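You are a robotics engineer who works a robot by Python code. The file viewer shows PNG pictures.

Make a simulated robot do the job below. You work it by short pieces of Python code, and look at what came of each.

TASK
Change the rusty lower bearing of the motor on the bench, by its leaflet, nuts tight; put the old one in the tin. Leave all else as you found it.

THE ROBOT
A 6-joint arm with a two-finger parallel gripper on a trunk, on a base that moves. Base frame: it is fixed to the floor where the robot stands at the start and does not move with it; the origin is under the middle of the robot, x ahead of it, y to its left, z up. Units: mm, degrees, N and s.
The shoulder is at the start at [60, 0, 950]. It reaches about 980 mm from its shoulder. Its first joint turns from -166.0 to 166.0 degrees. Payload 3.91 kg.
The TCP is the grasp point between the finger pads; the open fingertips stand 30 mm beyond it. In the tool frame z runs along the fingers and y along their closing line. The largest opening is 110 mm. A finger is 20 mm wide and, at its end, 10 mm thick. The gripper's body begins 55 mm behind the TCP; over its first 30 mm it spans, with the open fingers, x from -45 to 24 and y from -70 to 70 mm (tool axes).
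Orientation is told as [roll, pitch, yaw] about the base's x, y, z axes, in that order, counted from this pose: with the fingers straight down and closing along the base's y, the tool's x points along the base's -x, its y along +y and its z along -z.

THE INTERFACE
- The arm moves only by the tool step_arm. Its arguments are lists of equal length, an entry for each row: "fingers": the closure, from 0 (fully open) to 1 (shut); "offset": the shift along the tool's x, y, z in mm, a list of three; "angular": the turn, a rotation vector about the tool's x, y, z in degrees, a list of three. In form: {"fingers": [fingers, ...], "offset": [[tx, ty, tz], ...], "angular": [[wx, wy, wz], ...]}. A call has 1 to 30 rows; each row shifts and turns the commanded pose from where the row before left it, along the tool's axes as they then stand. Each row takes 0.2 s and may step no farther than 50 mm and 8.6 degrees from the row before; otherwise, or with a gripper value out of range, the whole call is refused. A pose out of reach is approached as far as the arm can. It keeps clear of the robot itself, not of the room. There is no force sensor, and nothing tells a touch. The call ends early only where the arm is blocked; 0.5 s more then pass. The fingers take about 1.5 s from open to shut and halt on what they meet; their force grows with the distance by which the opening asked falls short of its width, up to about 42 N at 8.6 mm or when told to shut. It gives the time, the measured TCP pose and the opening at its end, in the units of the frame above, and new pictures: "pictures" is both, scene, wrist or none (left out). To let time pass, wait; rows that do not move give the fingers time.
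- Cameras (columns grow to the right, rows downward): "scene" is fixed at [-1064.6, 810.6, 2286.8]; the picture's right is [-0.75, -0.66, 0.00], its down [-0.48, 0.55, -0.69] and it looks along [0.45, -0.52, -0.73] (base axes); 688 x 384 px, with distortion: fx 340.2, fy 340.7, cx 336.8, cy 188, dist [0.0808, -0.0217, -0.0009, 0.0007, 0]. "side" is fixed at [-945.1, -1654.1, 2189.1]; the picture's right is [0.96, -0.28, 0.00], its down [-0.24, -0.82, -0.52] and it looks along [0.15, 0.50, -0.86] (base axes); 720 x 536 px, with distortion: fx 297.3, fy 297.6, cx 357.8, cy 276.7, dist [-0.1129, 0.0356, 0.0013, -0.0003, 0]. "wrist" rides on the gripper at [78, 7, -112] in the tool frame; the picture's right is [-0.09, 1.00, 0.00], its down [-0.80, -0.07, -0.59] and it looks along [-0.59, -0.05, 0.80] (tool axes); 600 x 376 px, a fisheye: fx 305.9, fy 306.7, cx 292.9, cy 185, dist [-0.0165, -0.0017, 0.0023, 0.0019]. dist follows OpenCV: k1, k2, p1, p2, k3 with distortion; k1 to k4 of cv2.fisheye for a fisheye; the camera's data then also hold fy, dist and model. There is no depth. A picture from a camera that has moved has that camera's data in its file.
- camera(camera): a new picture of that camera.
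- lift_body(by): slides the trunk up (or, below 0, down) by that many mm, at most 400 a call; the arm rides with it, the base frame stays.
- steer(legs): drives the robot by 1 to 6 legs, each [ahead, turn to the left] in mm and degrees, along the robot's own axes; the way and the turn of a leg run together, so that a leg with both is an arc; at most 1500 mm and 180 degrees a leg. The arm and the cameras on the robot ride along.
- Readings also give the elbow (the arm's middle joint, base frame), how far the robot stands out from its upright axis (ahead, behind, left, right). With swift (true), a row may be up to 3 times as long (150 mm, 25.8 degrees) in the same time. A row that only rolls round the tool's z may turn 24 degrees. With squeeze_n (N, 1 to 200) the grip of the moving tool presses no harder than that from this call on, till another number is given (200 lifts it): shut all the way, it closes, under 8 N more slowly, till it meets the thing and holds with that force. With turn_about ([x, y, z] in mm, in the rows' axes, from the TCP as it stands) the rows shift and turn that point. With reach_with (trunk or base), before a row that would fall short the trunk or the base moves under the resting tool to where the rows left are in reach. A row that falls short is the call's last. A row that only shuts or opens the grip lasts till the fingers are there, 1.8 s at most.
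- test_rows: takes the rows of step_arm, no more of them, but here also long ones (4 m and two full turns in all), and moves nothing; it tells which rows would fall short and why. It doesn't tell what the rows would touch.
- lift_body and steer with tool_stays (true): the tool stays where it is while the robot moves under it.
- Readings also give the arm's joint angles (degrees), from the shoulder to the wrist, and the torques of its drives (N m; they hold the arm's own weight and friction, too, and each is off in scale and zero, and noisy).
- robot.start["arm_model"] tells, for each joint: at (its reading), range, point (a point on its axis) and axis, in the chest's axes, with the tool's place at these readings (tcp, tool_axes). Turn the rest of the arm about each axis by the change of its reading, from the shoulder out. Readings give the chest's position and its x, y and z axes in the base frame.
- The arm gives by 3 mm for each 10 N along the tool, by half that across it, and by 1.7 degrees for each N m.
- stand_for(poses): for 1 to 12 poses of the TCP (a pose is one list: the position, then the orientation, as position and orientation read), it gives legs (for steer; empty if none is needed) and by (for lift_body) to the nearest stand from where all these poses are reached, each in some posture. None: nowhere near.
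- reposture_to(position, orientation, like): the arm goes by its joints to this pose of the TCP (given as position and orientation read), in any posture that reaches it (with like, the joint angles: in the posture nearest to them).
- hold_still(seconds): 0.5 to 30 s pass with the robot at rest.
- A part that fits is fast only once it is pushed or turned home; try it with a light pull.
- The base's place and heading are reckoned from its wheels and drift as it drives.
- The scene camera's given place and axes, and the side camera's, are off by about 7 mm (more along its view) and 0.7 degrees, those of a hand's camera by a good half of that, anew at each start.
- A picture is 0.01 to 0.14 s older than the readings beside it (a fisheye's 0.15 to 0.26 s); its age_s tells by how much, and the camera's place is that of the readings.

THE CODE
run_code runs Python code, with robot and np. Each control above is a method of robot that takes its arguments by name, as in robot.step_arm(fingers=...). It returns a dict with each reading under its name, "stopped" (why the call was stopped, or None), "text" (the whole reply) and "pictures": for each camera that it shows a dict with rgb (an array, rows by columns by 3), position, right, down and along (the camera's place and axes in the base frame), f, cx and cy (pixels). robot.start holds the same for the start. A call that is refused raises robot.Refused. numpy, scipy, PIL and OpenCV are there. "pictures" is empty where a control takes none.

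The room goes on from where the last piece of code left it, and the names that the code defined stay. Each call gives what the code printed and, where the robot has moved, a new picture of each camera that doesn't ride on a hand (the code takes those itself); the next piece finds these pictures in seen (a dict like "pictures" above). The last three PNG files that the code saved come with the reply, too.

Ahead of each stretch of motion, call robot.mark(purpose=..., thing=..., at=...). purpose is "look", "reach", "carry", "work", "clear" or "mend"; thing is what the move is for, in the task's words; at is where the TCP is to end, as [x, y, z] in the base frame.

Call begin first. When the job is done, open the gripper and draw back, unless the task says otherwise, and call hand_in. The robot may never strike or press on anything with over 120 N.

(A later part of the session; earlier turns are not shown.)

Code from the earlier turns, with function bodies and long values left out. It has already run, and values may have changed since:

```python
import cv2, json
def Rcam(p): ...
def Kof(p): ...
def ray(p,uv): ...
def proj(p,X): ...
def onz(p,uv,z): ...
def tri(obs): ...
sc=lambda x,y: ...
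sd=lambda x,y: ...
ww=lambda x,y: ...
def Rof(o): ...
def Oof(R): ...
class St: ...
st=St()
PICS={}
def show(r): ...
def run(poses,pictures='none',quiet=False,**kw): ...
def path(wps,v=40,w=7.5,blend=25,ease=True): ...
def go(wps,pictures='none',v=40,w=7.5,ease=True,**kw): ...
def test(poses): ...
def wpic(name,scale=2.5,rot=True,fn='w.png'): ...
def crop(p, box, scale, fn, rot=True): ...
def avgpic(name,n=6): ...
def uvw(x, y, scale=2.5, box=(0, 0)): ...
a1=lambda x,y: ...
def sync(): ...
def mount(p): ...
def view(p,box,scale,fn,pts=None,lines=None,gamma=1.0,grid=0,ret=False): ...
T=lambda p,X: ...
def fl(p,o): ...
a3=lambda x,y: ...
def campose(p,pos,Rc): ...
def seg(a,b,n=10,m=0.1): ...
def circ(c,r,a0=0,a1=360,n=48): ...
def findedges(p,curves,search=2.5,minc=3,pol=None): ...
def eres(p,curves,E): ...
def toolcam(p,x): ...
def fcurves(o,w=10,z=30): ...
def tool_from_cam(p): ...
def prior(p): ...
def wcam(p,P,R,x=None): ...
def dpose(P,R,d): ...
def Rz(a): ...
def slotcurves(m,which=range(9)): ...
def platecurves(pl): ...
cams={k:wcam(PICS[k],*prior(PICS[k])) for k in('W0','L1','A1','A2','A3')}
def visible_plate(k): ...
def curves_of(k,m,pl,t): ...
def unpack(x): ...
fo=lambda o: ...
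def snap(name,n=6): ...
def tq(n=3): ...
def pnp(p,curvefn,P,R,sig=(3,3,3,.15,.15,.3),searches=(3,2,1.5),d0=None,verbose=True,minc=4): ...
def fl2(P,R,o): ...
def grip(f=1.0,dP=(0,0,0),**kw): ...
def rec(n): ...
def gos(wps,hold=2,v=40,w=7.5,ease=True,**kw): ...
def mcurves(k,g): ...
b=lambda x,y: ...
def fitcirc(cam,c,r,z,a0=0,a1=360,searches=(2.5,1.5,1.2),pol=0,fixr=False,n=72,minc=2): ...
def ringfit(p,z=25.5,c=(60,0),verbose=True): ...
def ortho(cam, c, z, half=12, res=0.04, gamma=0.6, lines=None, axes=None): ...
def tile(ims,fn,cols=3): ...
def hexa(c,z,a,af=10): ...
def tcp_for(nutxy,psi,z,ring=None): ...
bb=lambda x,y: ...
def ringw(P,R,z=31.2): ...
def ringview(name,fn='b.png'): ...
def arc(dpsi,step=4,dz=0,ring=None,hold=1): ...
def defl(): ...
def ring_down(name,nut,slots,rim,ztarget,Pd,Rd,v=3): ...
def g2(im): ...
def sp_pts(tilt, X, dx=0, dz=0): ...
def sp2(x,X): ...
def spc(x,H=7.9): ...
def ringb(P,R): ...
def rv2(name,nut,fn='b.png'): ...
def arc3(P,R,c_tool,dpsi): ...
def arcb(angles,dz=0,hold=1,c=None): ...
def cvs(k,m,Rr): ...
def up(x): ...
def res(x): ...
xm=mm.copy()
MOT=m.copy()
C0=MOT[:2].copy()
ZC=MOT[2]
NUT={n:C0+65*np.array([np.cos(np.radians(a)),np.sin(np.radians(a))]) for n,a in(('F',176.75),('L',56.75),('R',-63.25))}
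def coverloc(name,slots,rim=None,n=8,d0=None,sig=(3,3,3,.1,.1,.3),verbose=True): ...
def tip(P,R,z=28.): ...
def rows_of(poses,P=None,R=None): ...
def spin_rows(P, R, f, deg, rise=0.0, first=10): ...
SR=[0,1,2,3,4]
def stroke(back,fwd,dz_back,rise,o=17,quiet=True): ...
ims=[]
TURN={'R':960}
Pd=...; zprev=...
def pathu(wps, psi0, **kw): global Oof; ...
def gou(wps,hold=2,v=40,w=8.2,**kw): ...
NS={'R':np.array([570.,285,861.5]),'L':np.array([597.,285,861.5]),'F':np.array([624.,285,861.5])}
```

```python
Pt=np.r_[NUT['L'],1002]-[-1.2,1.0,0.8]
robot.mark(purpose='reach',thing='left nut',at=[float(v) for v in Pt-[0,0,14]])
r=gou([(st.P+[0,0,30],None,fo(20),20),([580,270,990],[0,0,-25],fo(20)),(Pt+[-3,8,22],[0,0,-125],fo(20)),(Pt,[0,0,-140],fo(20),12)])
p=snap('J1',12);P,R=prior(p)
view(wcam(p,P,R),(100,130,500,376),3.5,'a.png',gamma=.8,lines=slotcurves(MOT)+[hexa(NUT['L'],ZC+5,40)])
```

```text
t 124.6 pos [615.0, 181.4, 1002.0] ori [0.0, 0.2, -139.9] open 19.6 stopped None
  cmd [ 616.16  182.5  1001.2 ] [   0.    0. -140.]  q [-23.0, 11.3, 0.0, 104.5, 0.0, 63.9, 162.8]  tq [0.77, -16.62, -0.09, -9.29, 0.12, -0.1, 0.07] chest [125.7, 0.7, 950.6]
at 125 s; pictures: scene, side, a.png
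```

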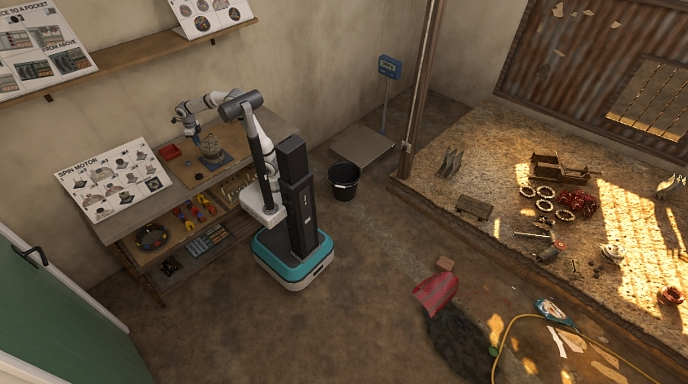

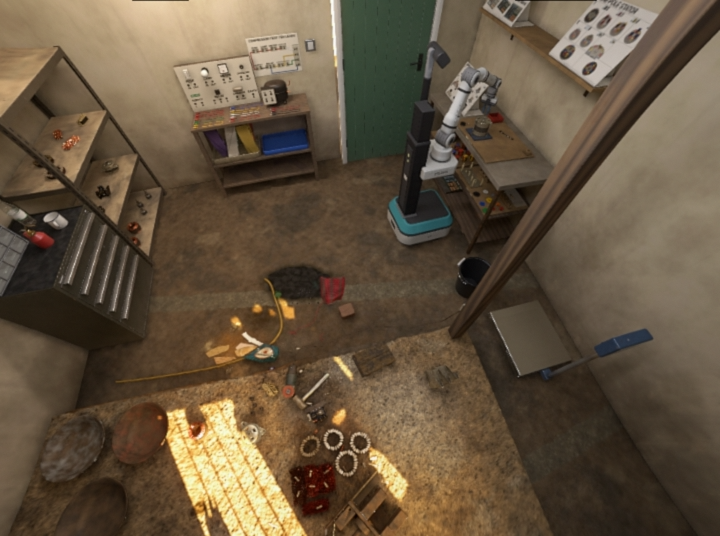

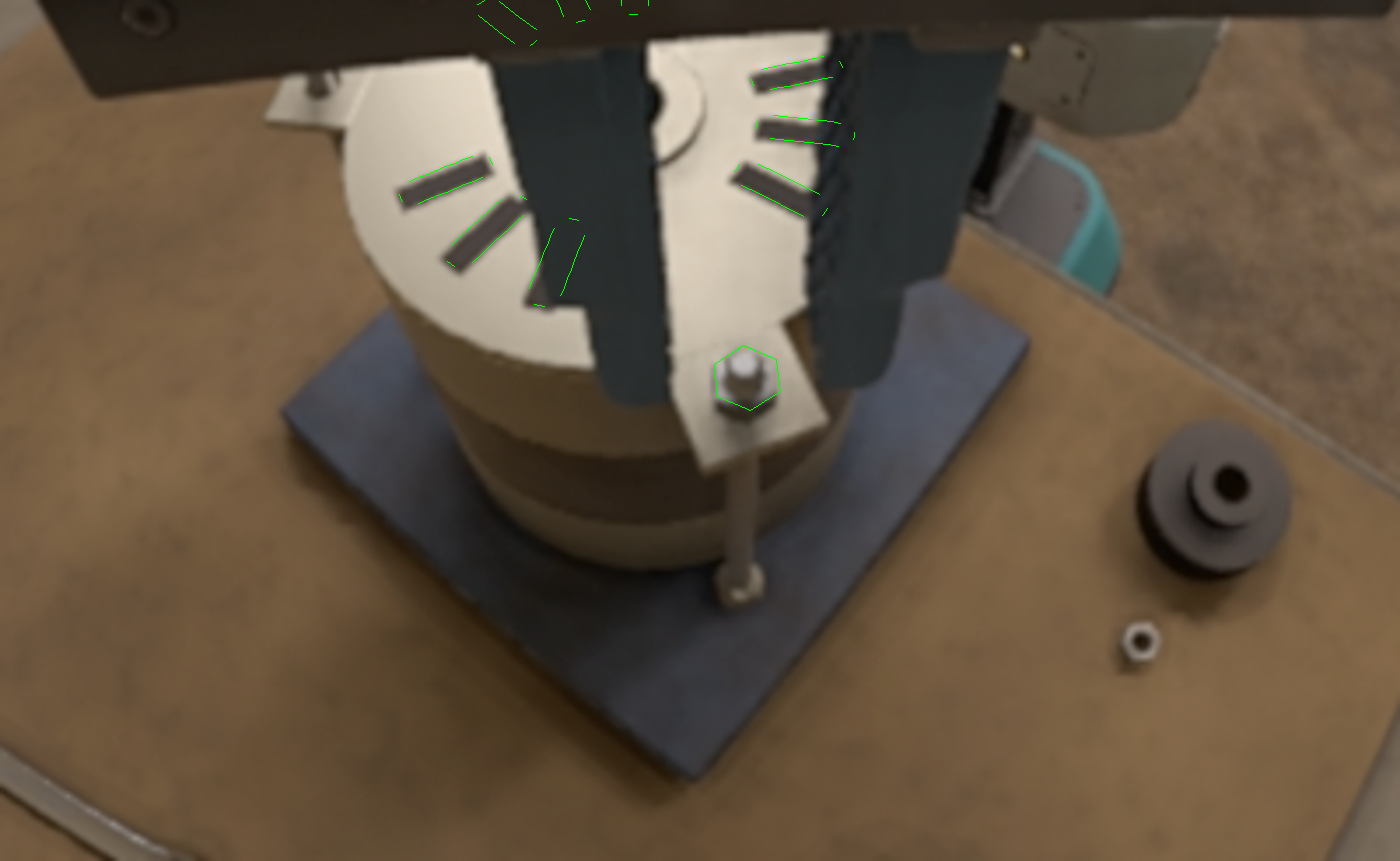

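```python
def fmask(p,extra=None):
    tc=toolcam(p,xm);o=p['opening'];M=np.zeros((376,600),np.uint8)
    for s in(1,-1):
        for (y0,y1,z0,z1) in((o/2-1,o/2+11.5,10,31),(o/2-1,o/2+17,-20,15),(o/2-1,o/2+21,-60,-15)):
            X=np.array([[x,s*y,z] for x in(-11,0,11) for y in(y0,y1) for z in np.linspace(z0,z1,4)])
            cv2.fillConvexPoly(M,cv2.convexHull(proj(tc,X).round().astype(np.int32)),1)
    body=np.array([[599-x,375-y] for x,y in[(60,0),(550,0),(525,90),(512,145),(300,147),(120,166),(95,105)]],np.int32); cv2.fillPoly(M,[body],1)
    if extra is not None:
        for X in extra: cv2.fillConvexPoly(M,cv2.convexHull(proj(tc,X).round().astype(np.int32)),1)
    return cv2.dilate(M,np.ones((5,5),np.uint8))
_fe=findedges
def findedges(p,curves,search=2.5,minc=3,pol=None):
    E=_fe(p,curves,search,minc,pol); M=p.get('mask')
    if M is None: return E
    out=[]
    for (m_,n_,ok) in E:
        u=np.clip(m_[:,0].round().astype(int),0,599);v=np.clip(m_[:,1].round().astype(int),0,375)
        out.append((m_,n_,ok&(M[v,u]==0)))
    return out
def coverloc(name,slots=range(9),rim=None,n=6,d0=None,sig=(3,3,3,.1,.1,.3),verbose=True,extra=None):
    p=snap(name,n);P,R=prior(p);p['mask']=fmask(p,extra)
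    C=slotcurves(MOT,slots)+([circ([*C0,ZC-.5],55.38,a,b,30) for a,b in rim] if rim else [])
    Pd,Rd=pnp(p,C,P,R,sig=sig,d0=d0,verbose=verbose); cams[name]=wcam(p,Pd,Rd); p['P']=Pd;p['R']=Rd
    return p,Pd,Rd
def nut_off(nut,strokes,last,tag):
    global zprev
    p,Pd,Rd=coverloc(tag+'1')
    e=tip(Pd,Rd)-np.r_[NUT[nut],ZC+3.3];print(e)
    r=gou([(st.P-[e[0],e[1],4],None,fo(19),8),(st.P-e,None,fo(18),6)],hold=1,quiet=True)
    r=grip(1.0)
    p,Pd,Rd=coverloc(tag+'2');print(tip(Pd,Rd)-np.r_[NUT[nut],ZC],Pd-st.P)
    ims=[view(p,(290,195,335,250),6,None,gamma=.7,ret=True)]
    if not 8.8<r['opening']<9.9: print('odd grip');return ims
    robot.mark(purpose='work',thing={'L':'left','F':'front'}[nut]+' nut',at=[float(v) for v in st.P+[0,0,6]])
    ps=spin_rows(st.P,st.R,1.0,300,rise=1.2); r=run(ps+[ps[-1]]);TURN[nut]=345
    for k in range(strokes):
        fin=k==strokes-1
        r=stroke(300,last if fin else 300,-0.35,3.0 if fin else 1.2);TURN[nut]+=last if fin else 300
        if r['stopped'] or not 8.8<r['opening']<9.9: print('odd');break
    p,Pd,Rd=coverloc(tag+'3');print(TURN,'z',Pd[2],'off',Pd-st.P)
    ims.append(view(p,(290,195,335,250),6,None,gamma=.7,ret=True))
    return ims
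tile(nut_off('L',4,300,'J'),'a.png')
```

```text
pnp [ 614.34  181.57 1002.  ] [  -0.06    0.23 -139.82] d [-0.79 -0.22 -0.12 -0.    0.    0.04] rms 0.11585785457208571 44
[-0.55 -1.84 14.02]
t 126.5 pos [615.5, 183.0, 986.4] ori [0.0, 0.1, -139.9] open 9.1 stopped None
  cmd [616.71 184.34 987.18] [   0.    0. -140.]  q [-23.1, 12.3, 0.0, 105.4, 0.0, 62.1, 163.0]  tq [-1.81, -17.22, -0.13, -8.62, 0.59, 0.14, 0.08] chest [125.9, 0.4, 950.7]
pnp [615.91 183.71 988.41] [  -0.01    0.11 -139.79] d [-0.02 -0.    0.95 -0.01  0.01  0.11] rms 0.11072075489305262 41
[0.99 0.25 3.73] [-0.8  -0.62  1.23]
t 129.7 pos [615.7, 183.1, 989.4] ori [0.2, 0.3, 160.4] open 9.1 stopped None
  cmd [616.71 184.34 988.38] [  0.   0. 160.]  q [-23.3, 12.3, 0.0, 105.4, -0.5, 62.3, -137.0]  tq [-3.2, -17.77, -0.59, -8.21, 1.38, 0.05, 0.01] chest [126.0, 0.3, 950.7]
open 9.1 9.1 pos [615.5, 182.9, 990.0] cmd z 989.23 tq [-2.23, -18.82, -0.16, -9.72, 1.42, 0.35, 0.08]
open 9.1 9.1 pos [616.3, 184.3, 990.9] cmd z 990.08 tq [-2.76, -18.5, -0.26, -9.54, 1.42, 0.3, 0.07]
open 9.1 9.1 pos [615.9, 183.4, 991.9] cmd z 990.93 tq [-2.17, -18.89, -0.48, -9.71, 1.43, 0.23, 0.02]
open 9.1 9.1 pos [613.9, 184.3, 994.3] cmd z 993.58 tq [-0.86, -17.6, -0.08, -9.17, 0.43, 0.12, 0.06]
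pnp [615.   183.41 994.27] [ -0.08   0.21 160.04] d [-0.69 -0.66  0.68 -0.04  0.22 -0.07] rms 0.13477336631953887 166
{'R': 1560, 'L': 1545} z 994.2722603949379 off [-1.71 -0.92  0.69]
at 160 s; pictures: scene, side, a.png
```

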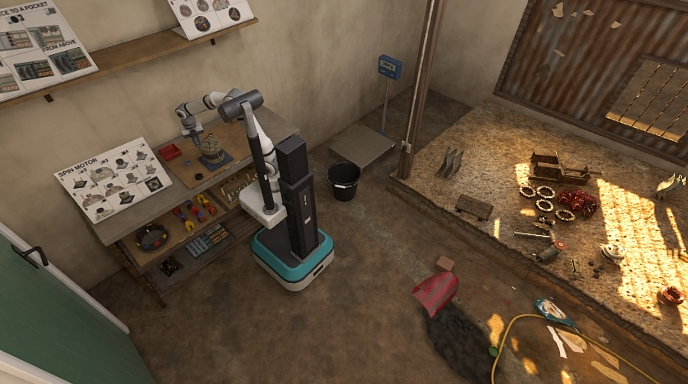

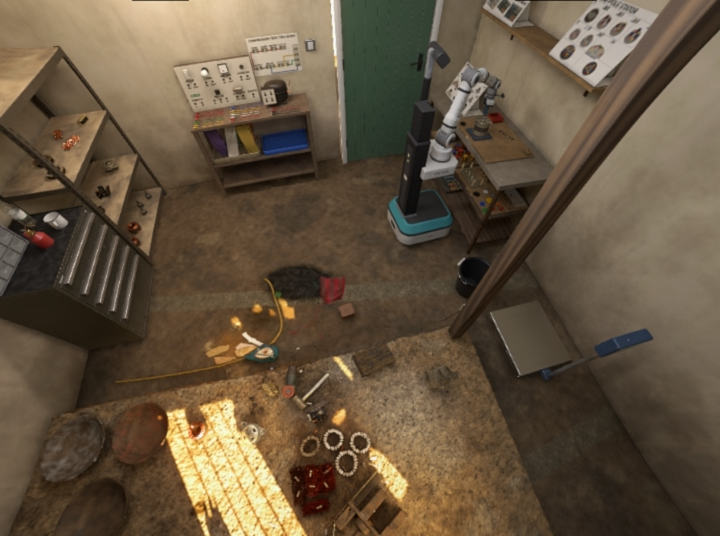

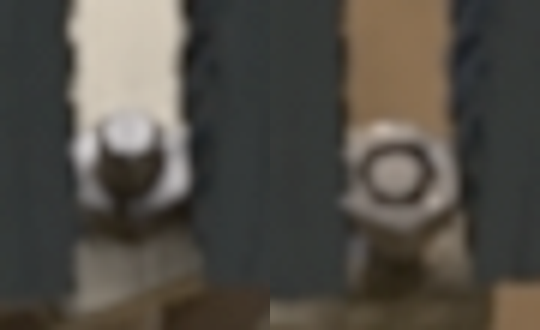

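```python
rec('nutL_free')
def nut_down(n,nm,tag,mid):
    robot.mark(purpose='carry',thing=nm,at=NS[n].tolist())
    r=gou([(st.P+[0,0,10],None,1,6)]+mid+[(NS[n]+[0,0,85],[0,0,0],1),(NS[n]+[0,0,12],None,1,30),(NS[n],None,1,7)],hold=1)
    p=snap(tag+'1',4)
    robot.mark(purpose='clear',thing=nm,at=(NS[n]+[0,0,30]).tolist())
    r=grip(fo(20),quiet=True); p=snap(tag+'2',4)
    tile([view(PICS[tag+k],(265,170,360,300),5,None,gamma=.7,ret=True) for k in('1','2')],'a.png')
nut_down('L','left nut','K',[([612,195,1020],[0,0,140],1),([600,265,1015],[0,0,30],1)])
Pt=np.r_[NUT['F'],1002]+[0.4,0.2,0]-[-1.0,-0.5,0.8]
robot.mark(purpose='reach',thing='front nut',at=[float(v) for v in Pt-[0,0,14]])
r=gou([(st.P+[0,0,30],None,fo(20),20),([580,275,1000],[0,0,-20],fo(20)),(Pt+[3,12,24],[0,0,-125],fo(20)),(Pt,[0,0,-140],fo(20),12)])
p,Pd,Rd=coverloc('M1')
view(cams['M1'],(100,130,500,376),3.5,'b.png',gamma=.8,lines=slotcurves(MOT)+[hexa(NUT['F'],ZC+5,40)])
```

```text
t 165.9 pos [595.0, 286.0, 862.8] ori [0.1, 0.0, 0.2] open 9.1 stopped None
  cmd [597.  285.  861.5] [0. 0. 0.]  q [-34.8, 25.3, 0.0, 108.2, 0.2, 46.3, 34.4]  tq [1.44, -19.85, -0.37, -6.64, -0.01, -0.08, 0.02] chest [125.5, 0.6, 950.7]
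t 171.4 pos [513.3, 133.8, 1002.9] ori [-0.1, 0.0, -139.8] open 19.9 stopped None
  cmd [ 515.82  133.52 1001.2 ] [   0.    0. -140.]  q [-22.1, -3.7, 0.0, 122.4, 0.1, 61.2, 161.9]  tq [0.88, -10.21, -0.21, -8.99, 0.16, 0.11, 0.05] chest [125.6, 0.6, 950.6]
pnp [ 514.62  133.25 1002.24] [  -0.07    0.02 -139.81] d [-0.39 -0.83 -0.15 -0.02  0.01  0.05] rms 0.10629969175162333 160
at 171 s; pictures: scene, side, a.png, b.png
```

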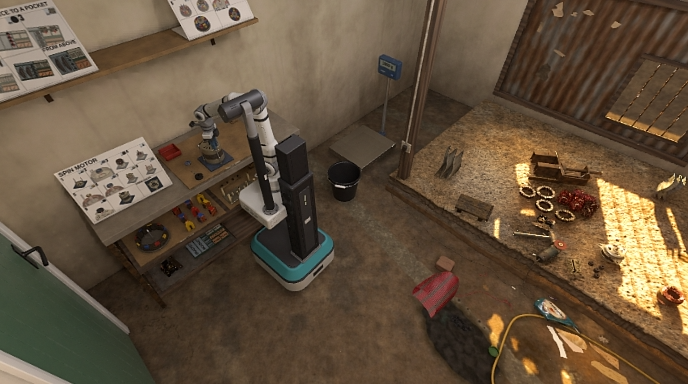

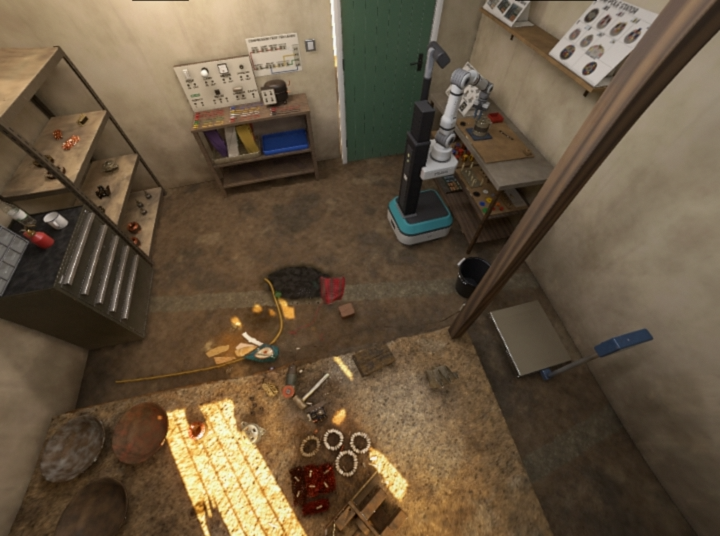

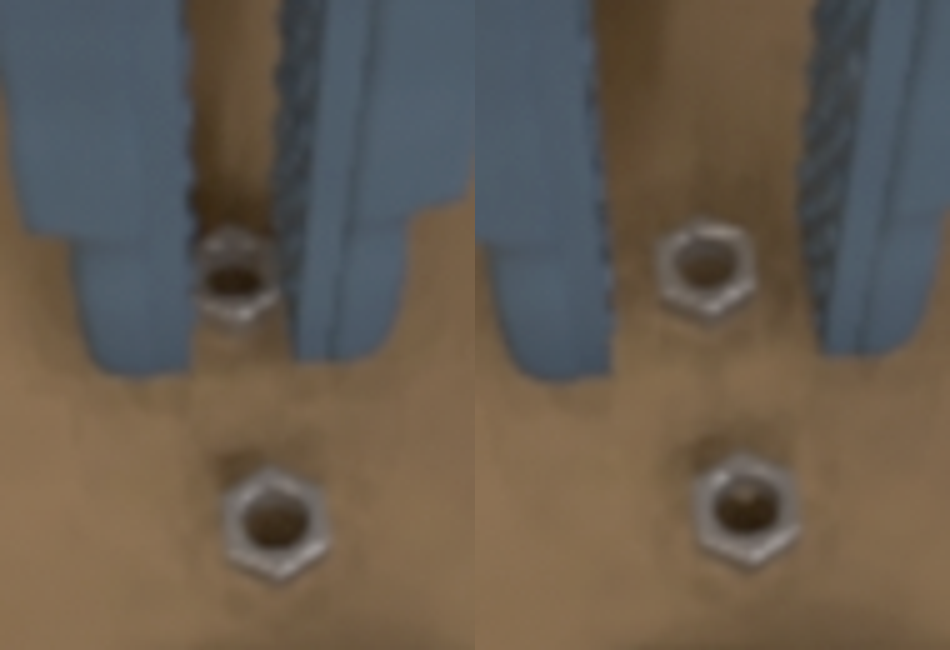

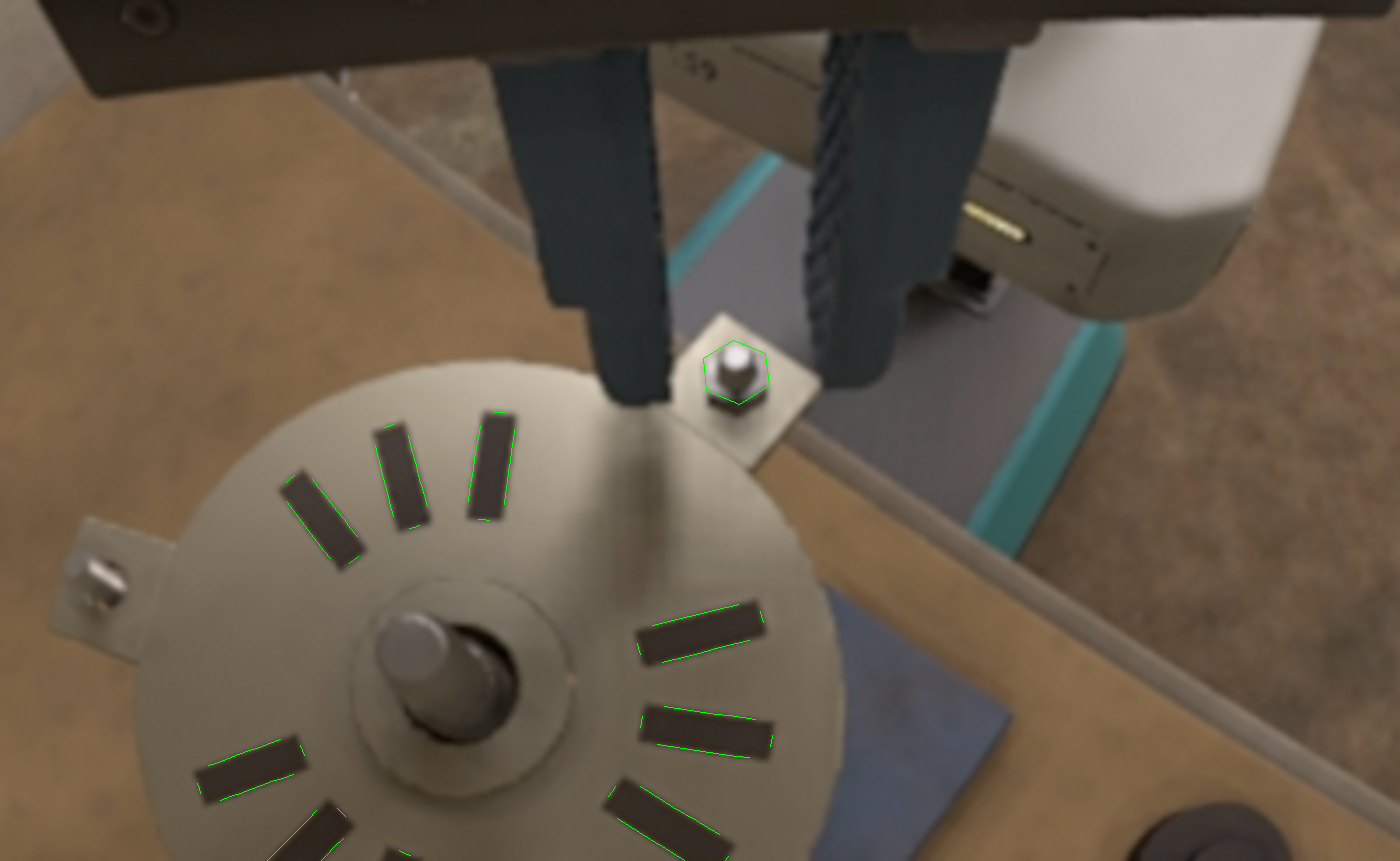

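```python
tile(nut_off('F',4,300,'M'),'a.png')
```

```text
pnp [ 514.62  133.25 1002.25] [  -0.07    0.02 -139.81] d [-0.39 -0.83 -0.15 -0.02  0.01  0.05] rms 0.1117371651598858 160
[ 0.18  0.46 14.26]
t 173.4 pos [513.1, 132.7, 987.4] ori [-0.1, 0.0, -139.9] open 9.2 stopped None
  cmd [515.64 133.07 986.94] [   0.    0. -140.]  q [-22.0, -2.8, 0.0, 123.9, 0.0, 58.8, 161.9]  tq [-0.9, -10.84, -0.15, -8.04, 0.47, 0.01, 0.08] chest [125.8, 0.5, 950.7]
pnp [515.   132.77 987.56] [  -0.1     0.06 -139.87] d [ 0.61 -0.2   0.45 -0.01  0.    0.06] rms 0.11473051040855099 164
[0.57 0.   2.87] [-0.65 -0.29  0.62]
t 176.6 pos [514.1, 133.1, 988.8] ori [0.0, -0.1, 160.4] open 9.2 stopped None
  cmd [515.64 133.07 988.14] [  0.   0. 160.]  q [-22.0, -2.7, 0.0, 123.7, 0.1, 59.2, -138.5]  tq [-0.25, -10.31, -0.42, -8.45, -0.25, -0.09, 0.06] chest [125.6, 0.6, 950.6]
open 9.2 9.2 pos [514.0, 133.2, 989.2] cmd z 988.99 tq [0.18, -11.78, -0.24, -9.45, 0.09, -0.21, 0.07]
open 9.2 9.2 pos [513.6, 133.3, 990.0] cmd z 989.84 tq [0.18, -11.06, -0.25, -9.64, -0.04, 0.04, 0.04]
open 9.3 9.2 pos [512.3, 133.4, 991.3] cmd z 990.69 tq [0.37, -10.3, -0.04, -8.71, 0.06, -0.06, 0.06]
open 9.2 9.2 pos [514.3, 133.8, 993.2] cmd z 993.34 tq [0.06, -10.62, -0.42, -8.98, -0.03, 0.09, 0.03]
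pnp [513.94 132.65 992.74] [ -0.22   0.05 160.08] d [-0.99 -0.71  0.39 -0.    0.   -0.33] rms 0.11501909743634989 129
{'R': 1560, 'L': 1545, 'F': 1545} z 992.7379494149397 off [-1.7  -0.41 -0.6 ]
at 208 s; pictures: scene, side, a.png
```

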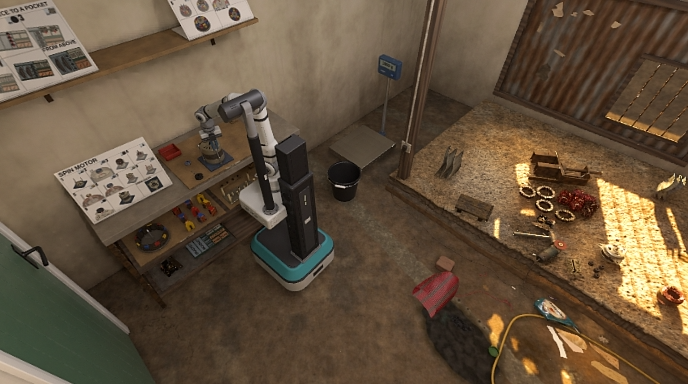

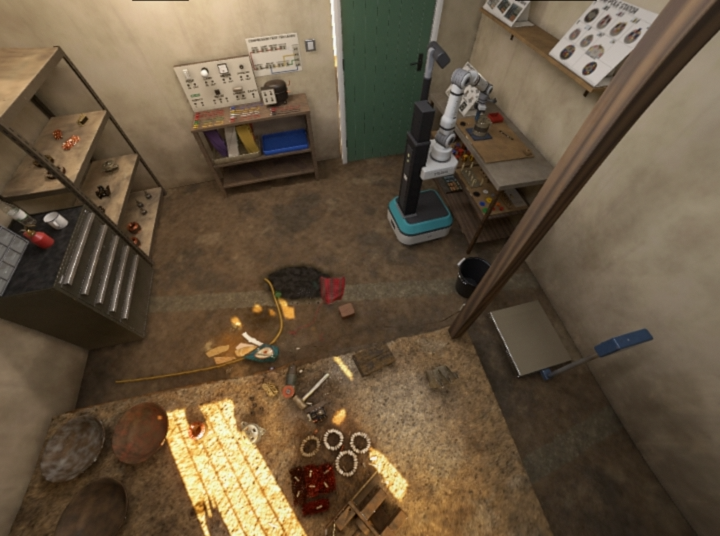

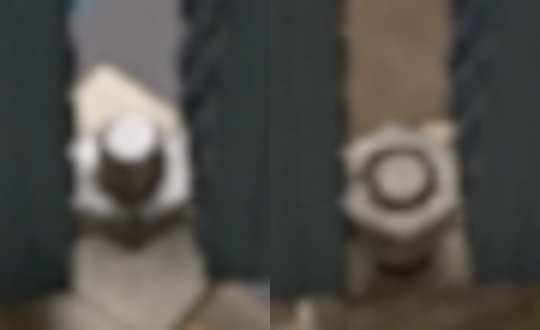

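```python
rec('nutF_free')
nut_down('F','front nut','N',[([520,148,1020],[0,0,140],1),([610,268,1015],[0,0,30],1)])
def L_(z,r): return circ([*C0,z],r)
tile([view(cams['H1'],(375,240,465,325),8,None,gamma=.8,ret=True,lines=[L_(ZC+3,17.3),L_(ZC+3,8.7)]),view(cams['H3'],(360,135,440,210),9,None,gamma=.8,ret=True,lines=[L_(ZC+3,17.3),circ([*C0,ZC],17.3,-40,40)])],'b.png')
view(PICS['B4'],(520,0,600,70),14,'c.png',gamma=.8)
```

```text
t 213.3 pos [622.0, 285.9, 863.1] ori [0.0, -0.1, 0.1] open 9.2 stopped None
  cmd [624.  285.  861.5] [0. 0. 0.]  q [-33.2, 27.8, 0.0, 104.0, 0.0, 48.1, 33.0]  tq [0.58, -20.33, -0.09, -7.31, 0.1, 0.05, -0.01] chest [125.6, 0.5, 950.7]
at 214 s; pictures: scene, side, a.png, b.png, c.png
```

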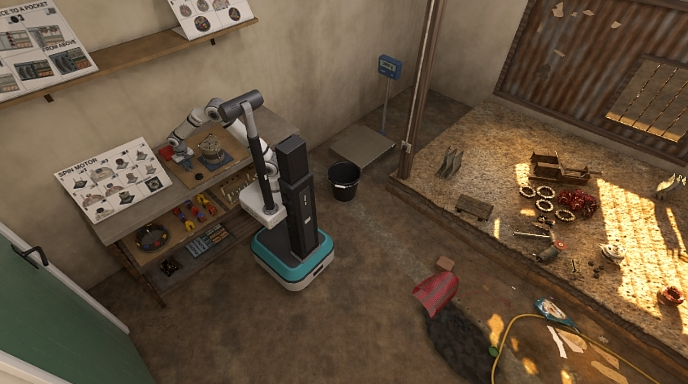

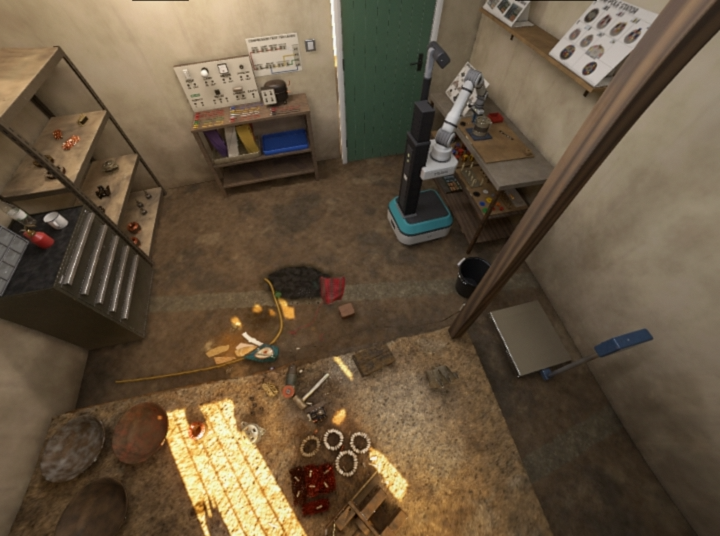

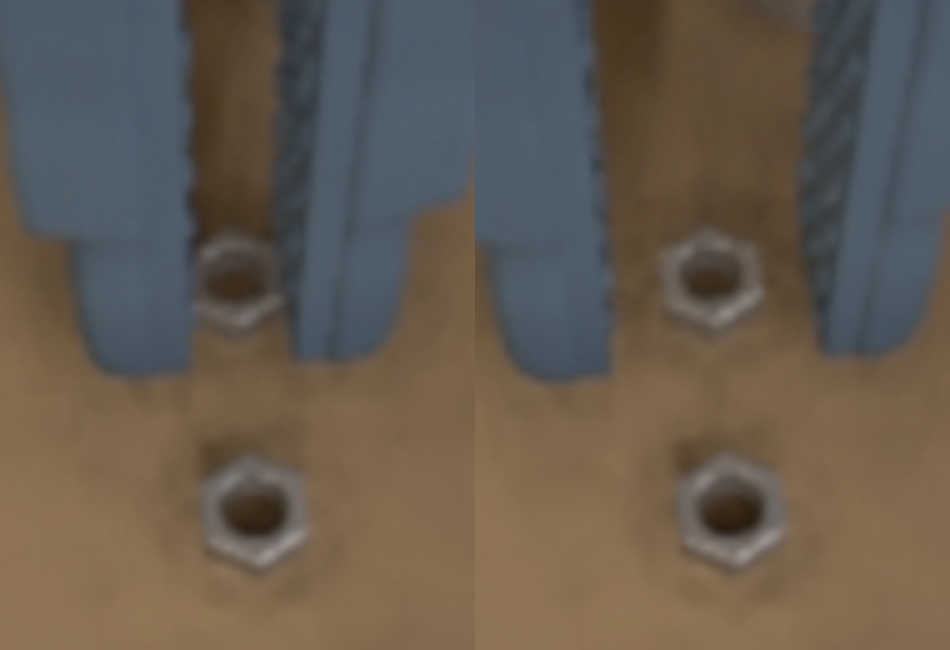

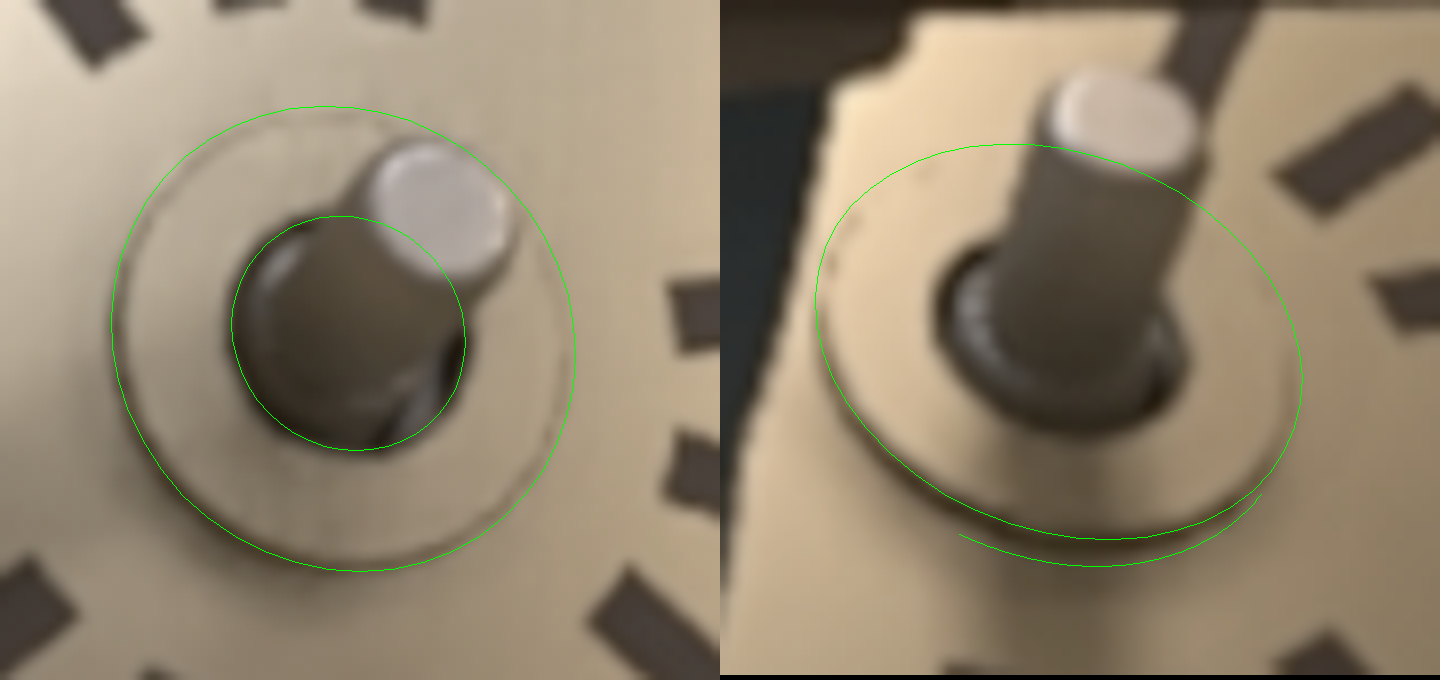

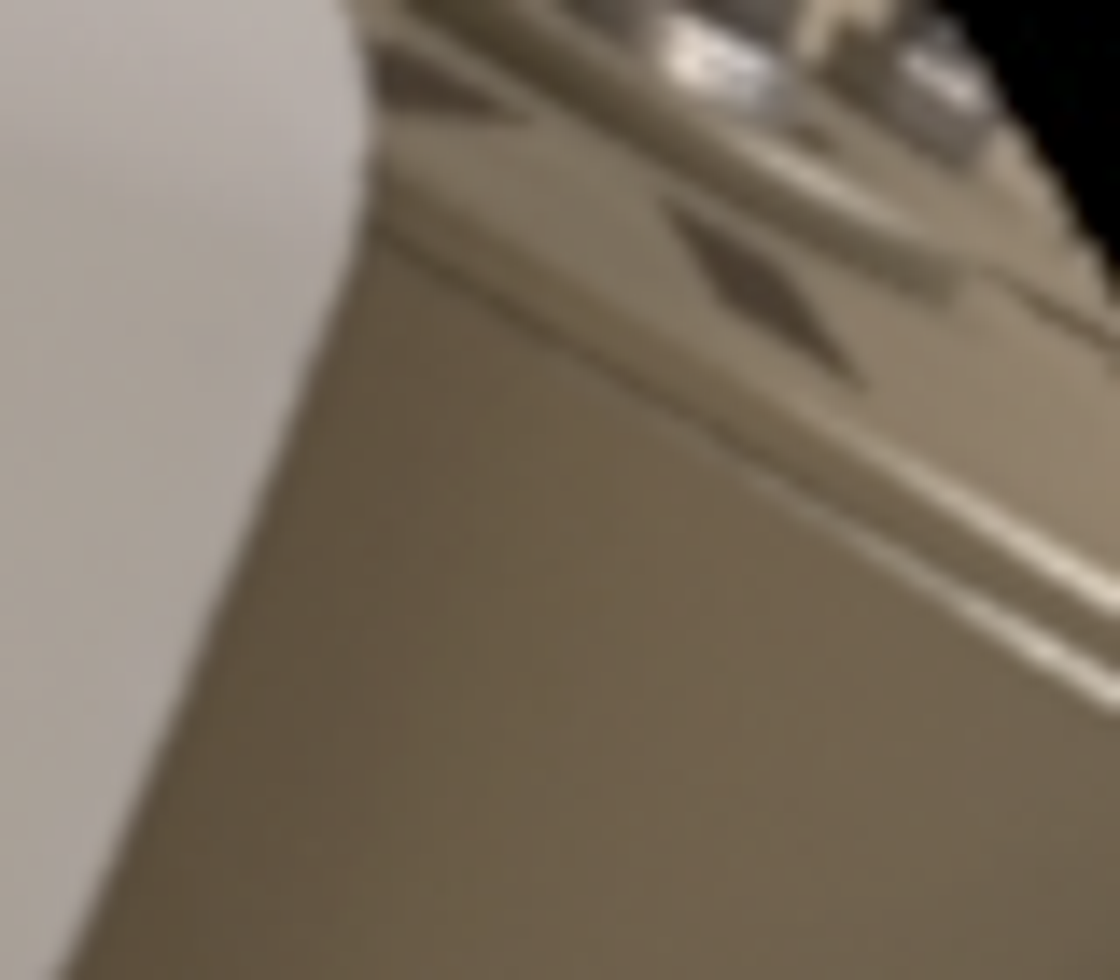

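```python
cams['B4']=wcam(PICS['B4'],*prior(PICS['B4']))
def rings(name,zs,R,a0,a1): return [circ([*C0,z],R,a0,a1,30) for z in zs]
view(cams['J1'],(190,200,370,320),7,'a.png',gamma=.7,lines=rings('J1',[ZC,917,876,850],55.3,-10,100))
view(cams['H3'],(290,220,480,330),7,'b.png',gamma=.7,lines=rings('H3',[ZC,917,876,850],55.3,-60,50))
view(cams['B4'],(420,0,600,220),5,'c.png',gamma=.7,lines=rings('B4',[ZC,917,876,850],55.3,100,190))
```

```text
at 214 s; pictures: a.png, b.png, c.png
```

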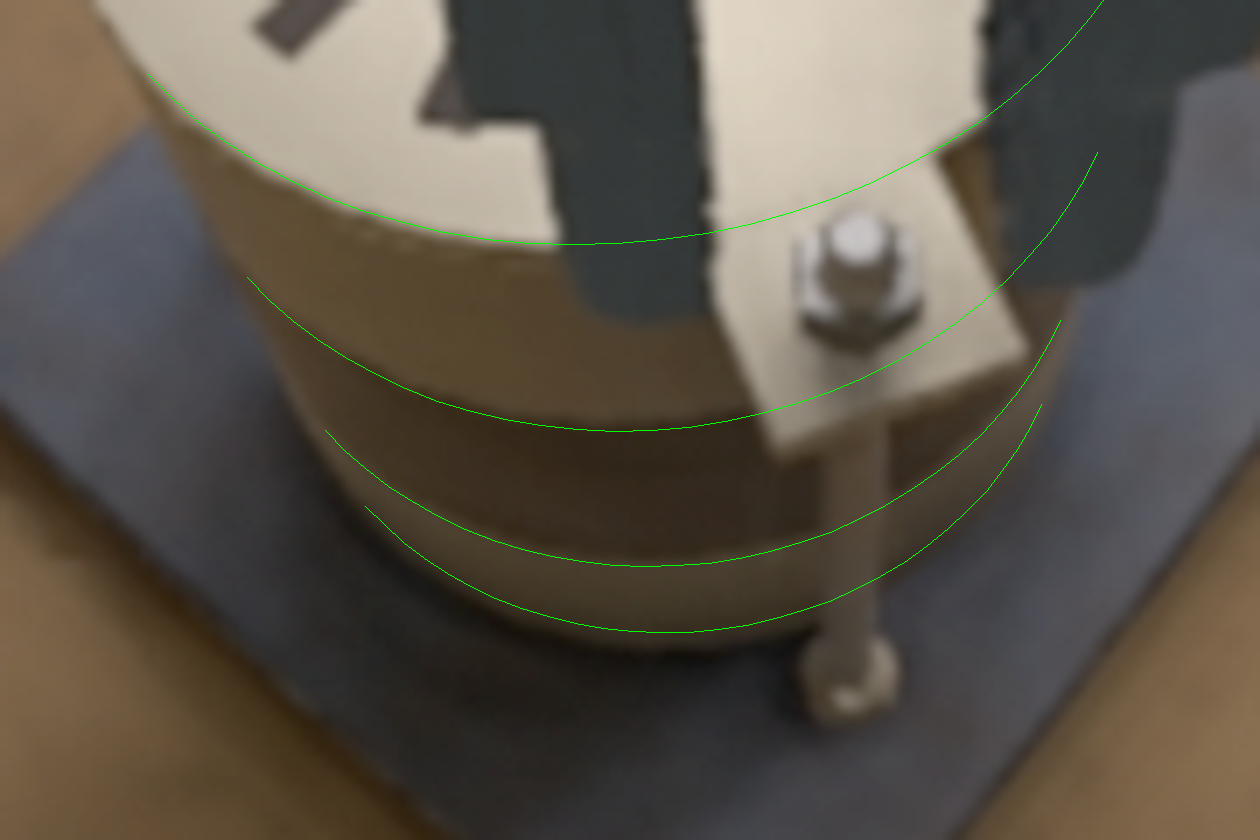

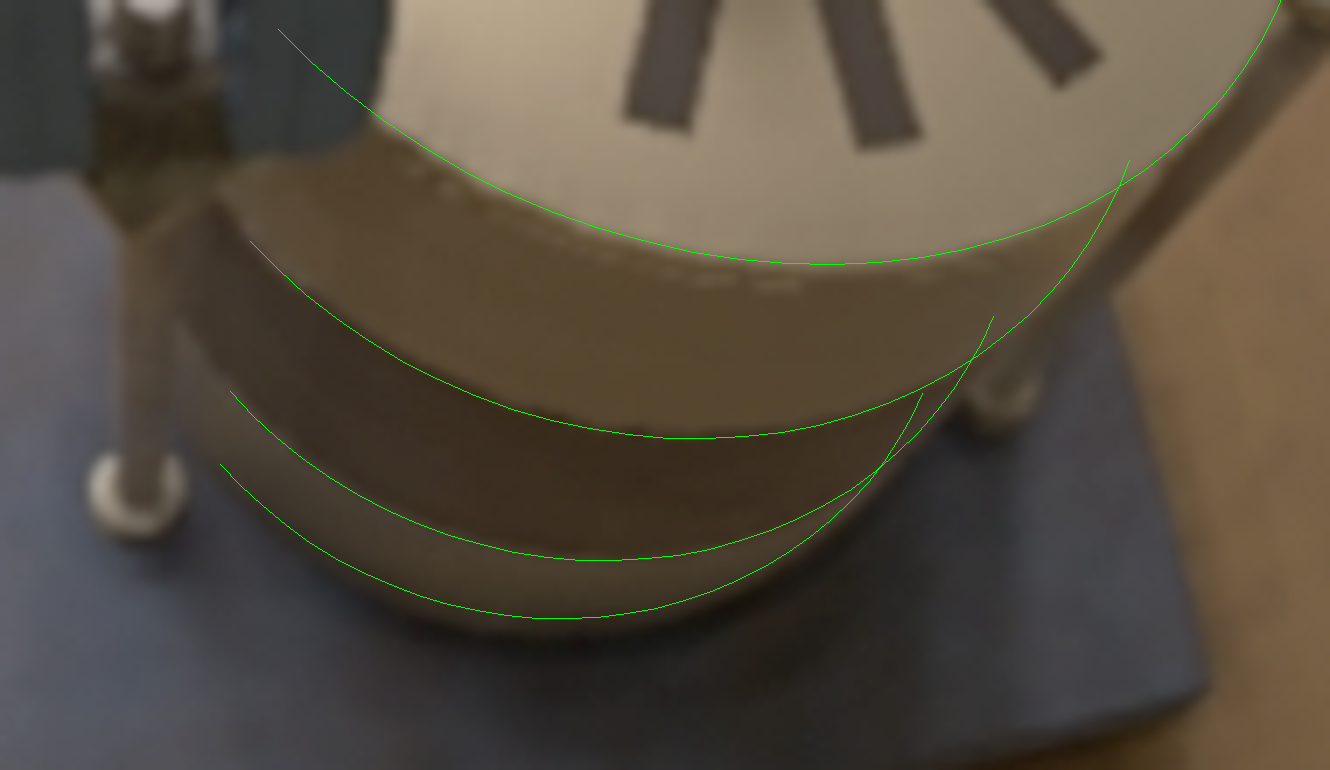

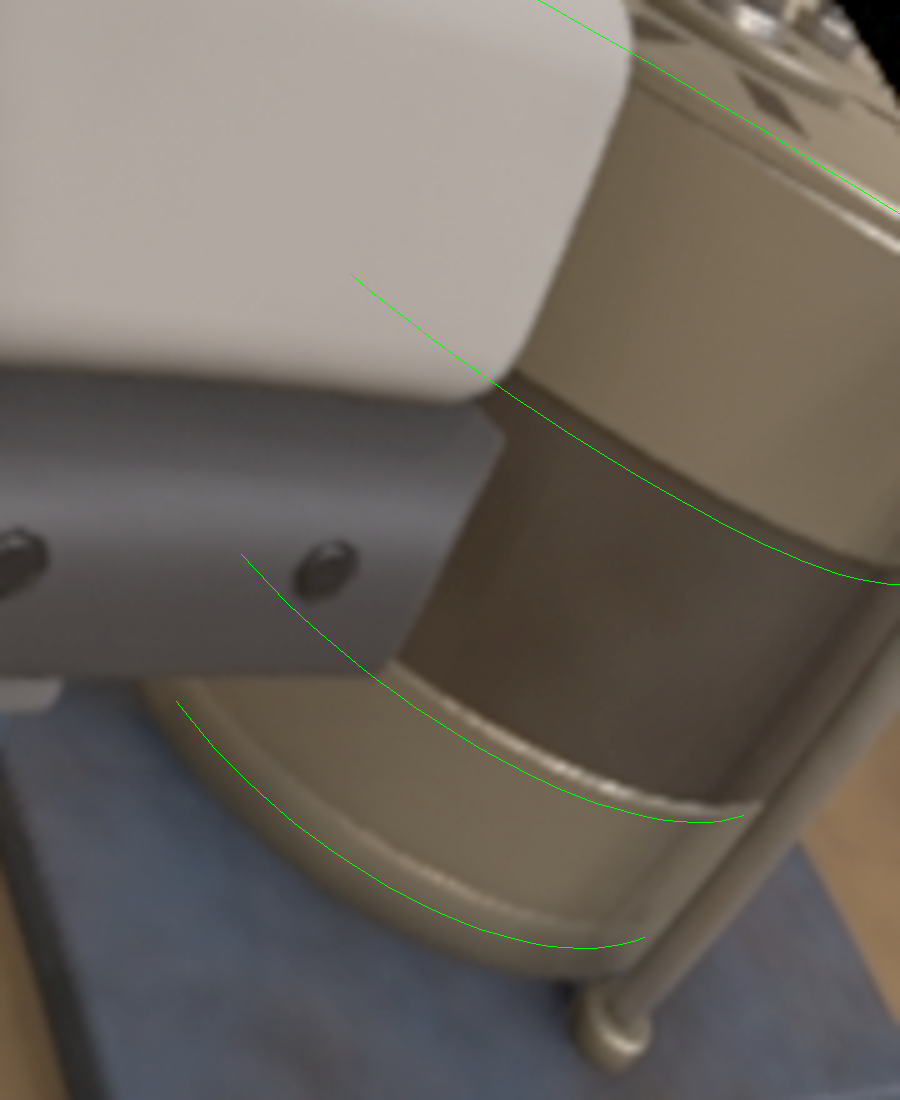

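```python
PSI_C=-63.25; uC=np.array([np.cos(np.radians(PSI_C)),np.sin(np.radians(PSI_C))])
TC=C0+24.5*uC
Pt=np.r_[TC,998]-[-0.9,0.3,0.8]
robot.mark(purpose='reach',thing='cover',at=[float(TC[0]),float(TC[1]),955.])
r=gou([(st.P+[0,0,30],None,fo(20),20),([620,275,1000],[0,0,-12],fo(50)),([598,170,1030],[0,0,-50],0),(Pt+[0,0,28],[0,0,PSI_C],0),(Pt,None,0,14)])
p,Pd,Rd=coverloc('O1')
print(Rd.T@(np.r_[C0,ZC]-Pd))
view(cams['O1'],(100,130,500,376),3.5,'b.png',gamma=.8,lines=slotcurves(MOT))
```

```text
t 217.4 pos [588.9, 106.6, 995.9] ori [-0.1, -0.1, -63.1] open 109.5 stopped None
  cmd [591.25 106.96 997.2 ] [  0.     0.   -63.25]  q [-14.9, 5.3, 0.0, 113.0, -0.1, 61.7, 78.0]  tq [-0.12, -14.95, -0.26, -9.18, -0.01, 0.0, 0.01] chest [125.6, 0.6, 950.7]
pnp [589.67 107.35 996.95] [ -0.12  -0.09 -63.08] d [ 0.77 -0.09  0.57 -0.01 -0.03  0.05] rms 0.12458252257224822 198
[24.18  0.72 40.23]
at 217 s; pictures: scene, side, b.png
```

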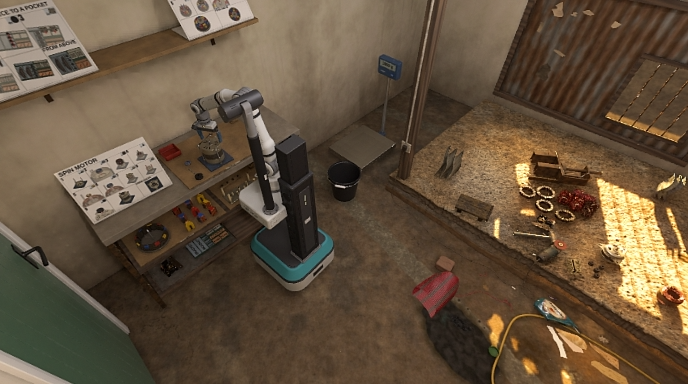

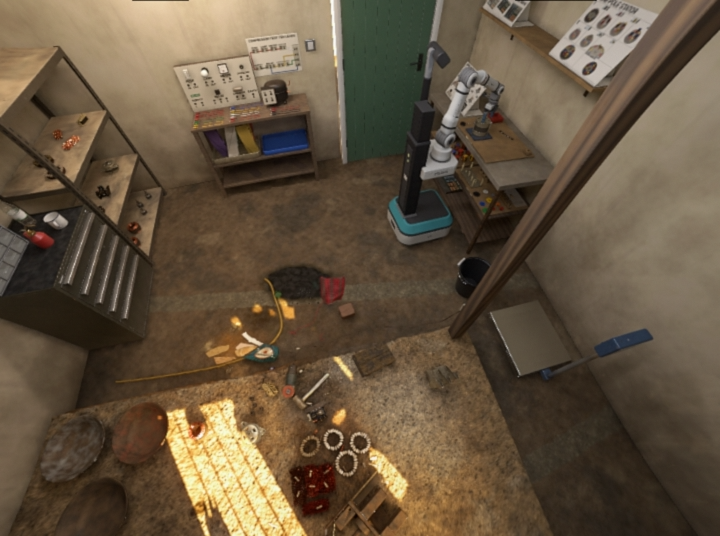

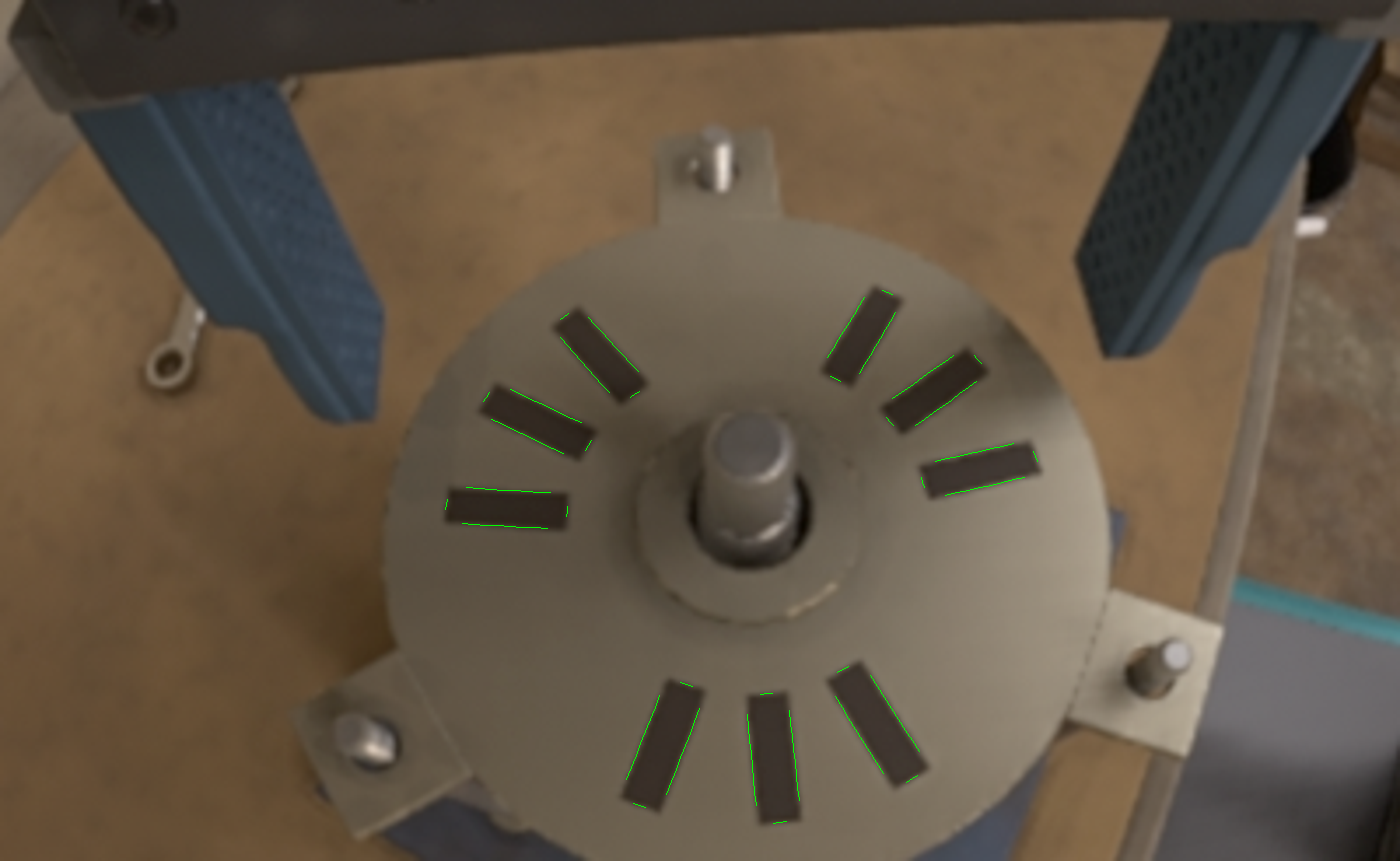

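```python
e=Rd@(Rd.T@(np.r_[C0,ZC]-Pd)-[24.5,0,0]); e[2]=0
robot.mark(purpose='reach',thing='cover',at=[float(v) for v in st.P+e-[0,0,42]])
r=gou([(st.P+e-[0,0,5],None,0,5),(st.P+e-[0,0,42.5],None,0,10)])
p,Pd,Rd=coverloc('O2');print(Rd.T@(np.r_[C0,ZC]-Pd),Pd-st.P)
if abs((Pd-st.P)[2])<2.2:
    r=grip(1.0); r=run([(st.P,st.R,1.0)],quiet=True)
    p,Pd,Rd=coverloc('O3');print(Rd.T@(np.r_[C0,ZC]-Pd),Pd-st.P); rec('cover_on')
view(p,(60,130,560,376),2.8,'b.png',gamma=.8)
```

```text
t 219.1 pos [589.8, 106.4, 954.9] ori [-0.1, -0.1, -63.1] open 109.5 stopped None
  cmd [591.99 106.91 954.7 ] [  0.     0.   -63.25]  q [-14.8, 8.1, 0.0, 116.8, -0.1, 55.2, 78.0]  tq [0.3, -15.8, -0.16, -8.6, 0.03, 0.09, 0.02] chest [125.7, 0.6, 950.6]
pnp [590.54 106.95 954.77] [ -0.1   -0.1  -63.04] d [-0.02 -0.33 -0.25 -0.01 -0.07  0.04] rms 0.11519587122987536 184
[24.86  0.06 -1.96] [-1.45  0.04  0.07]
t 220.2 pos [590.9, 104.8, 954.3] ori [0.0, -0.2, -62.8] open 103.0 stopped None
  cmd [591.99 106.91 954.7 ] [  0.     0.   -63.25]  q [-14.6, 8.2, 0.0, 116.7, -0.3, 55.1, 77.6]  tq [-3.47, -15.15, -0.12, -7.96, 1.83, -0.1, 0.27] chest [125.8, 0.1, 950.7]
pnp [592.49 103.84 954.89] [ -0.01  -0.26 -62.62] d [ 1.58 -1.43  0.89 -0.05 -0.03  0.24] rms 0.1302997920881081 176
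[28.51 -0.06 -1.92] [ 0.51 -3.06  0.19]
at 221 s; pictures: scene, side, b.png
```

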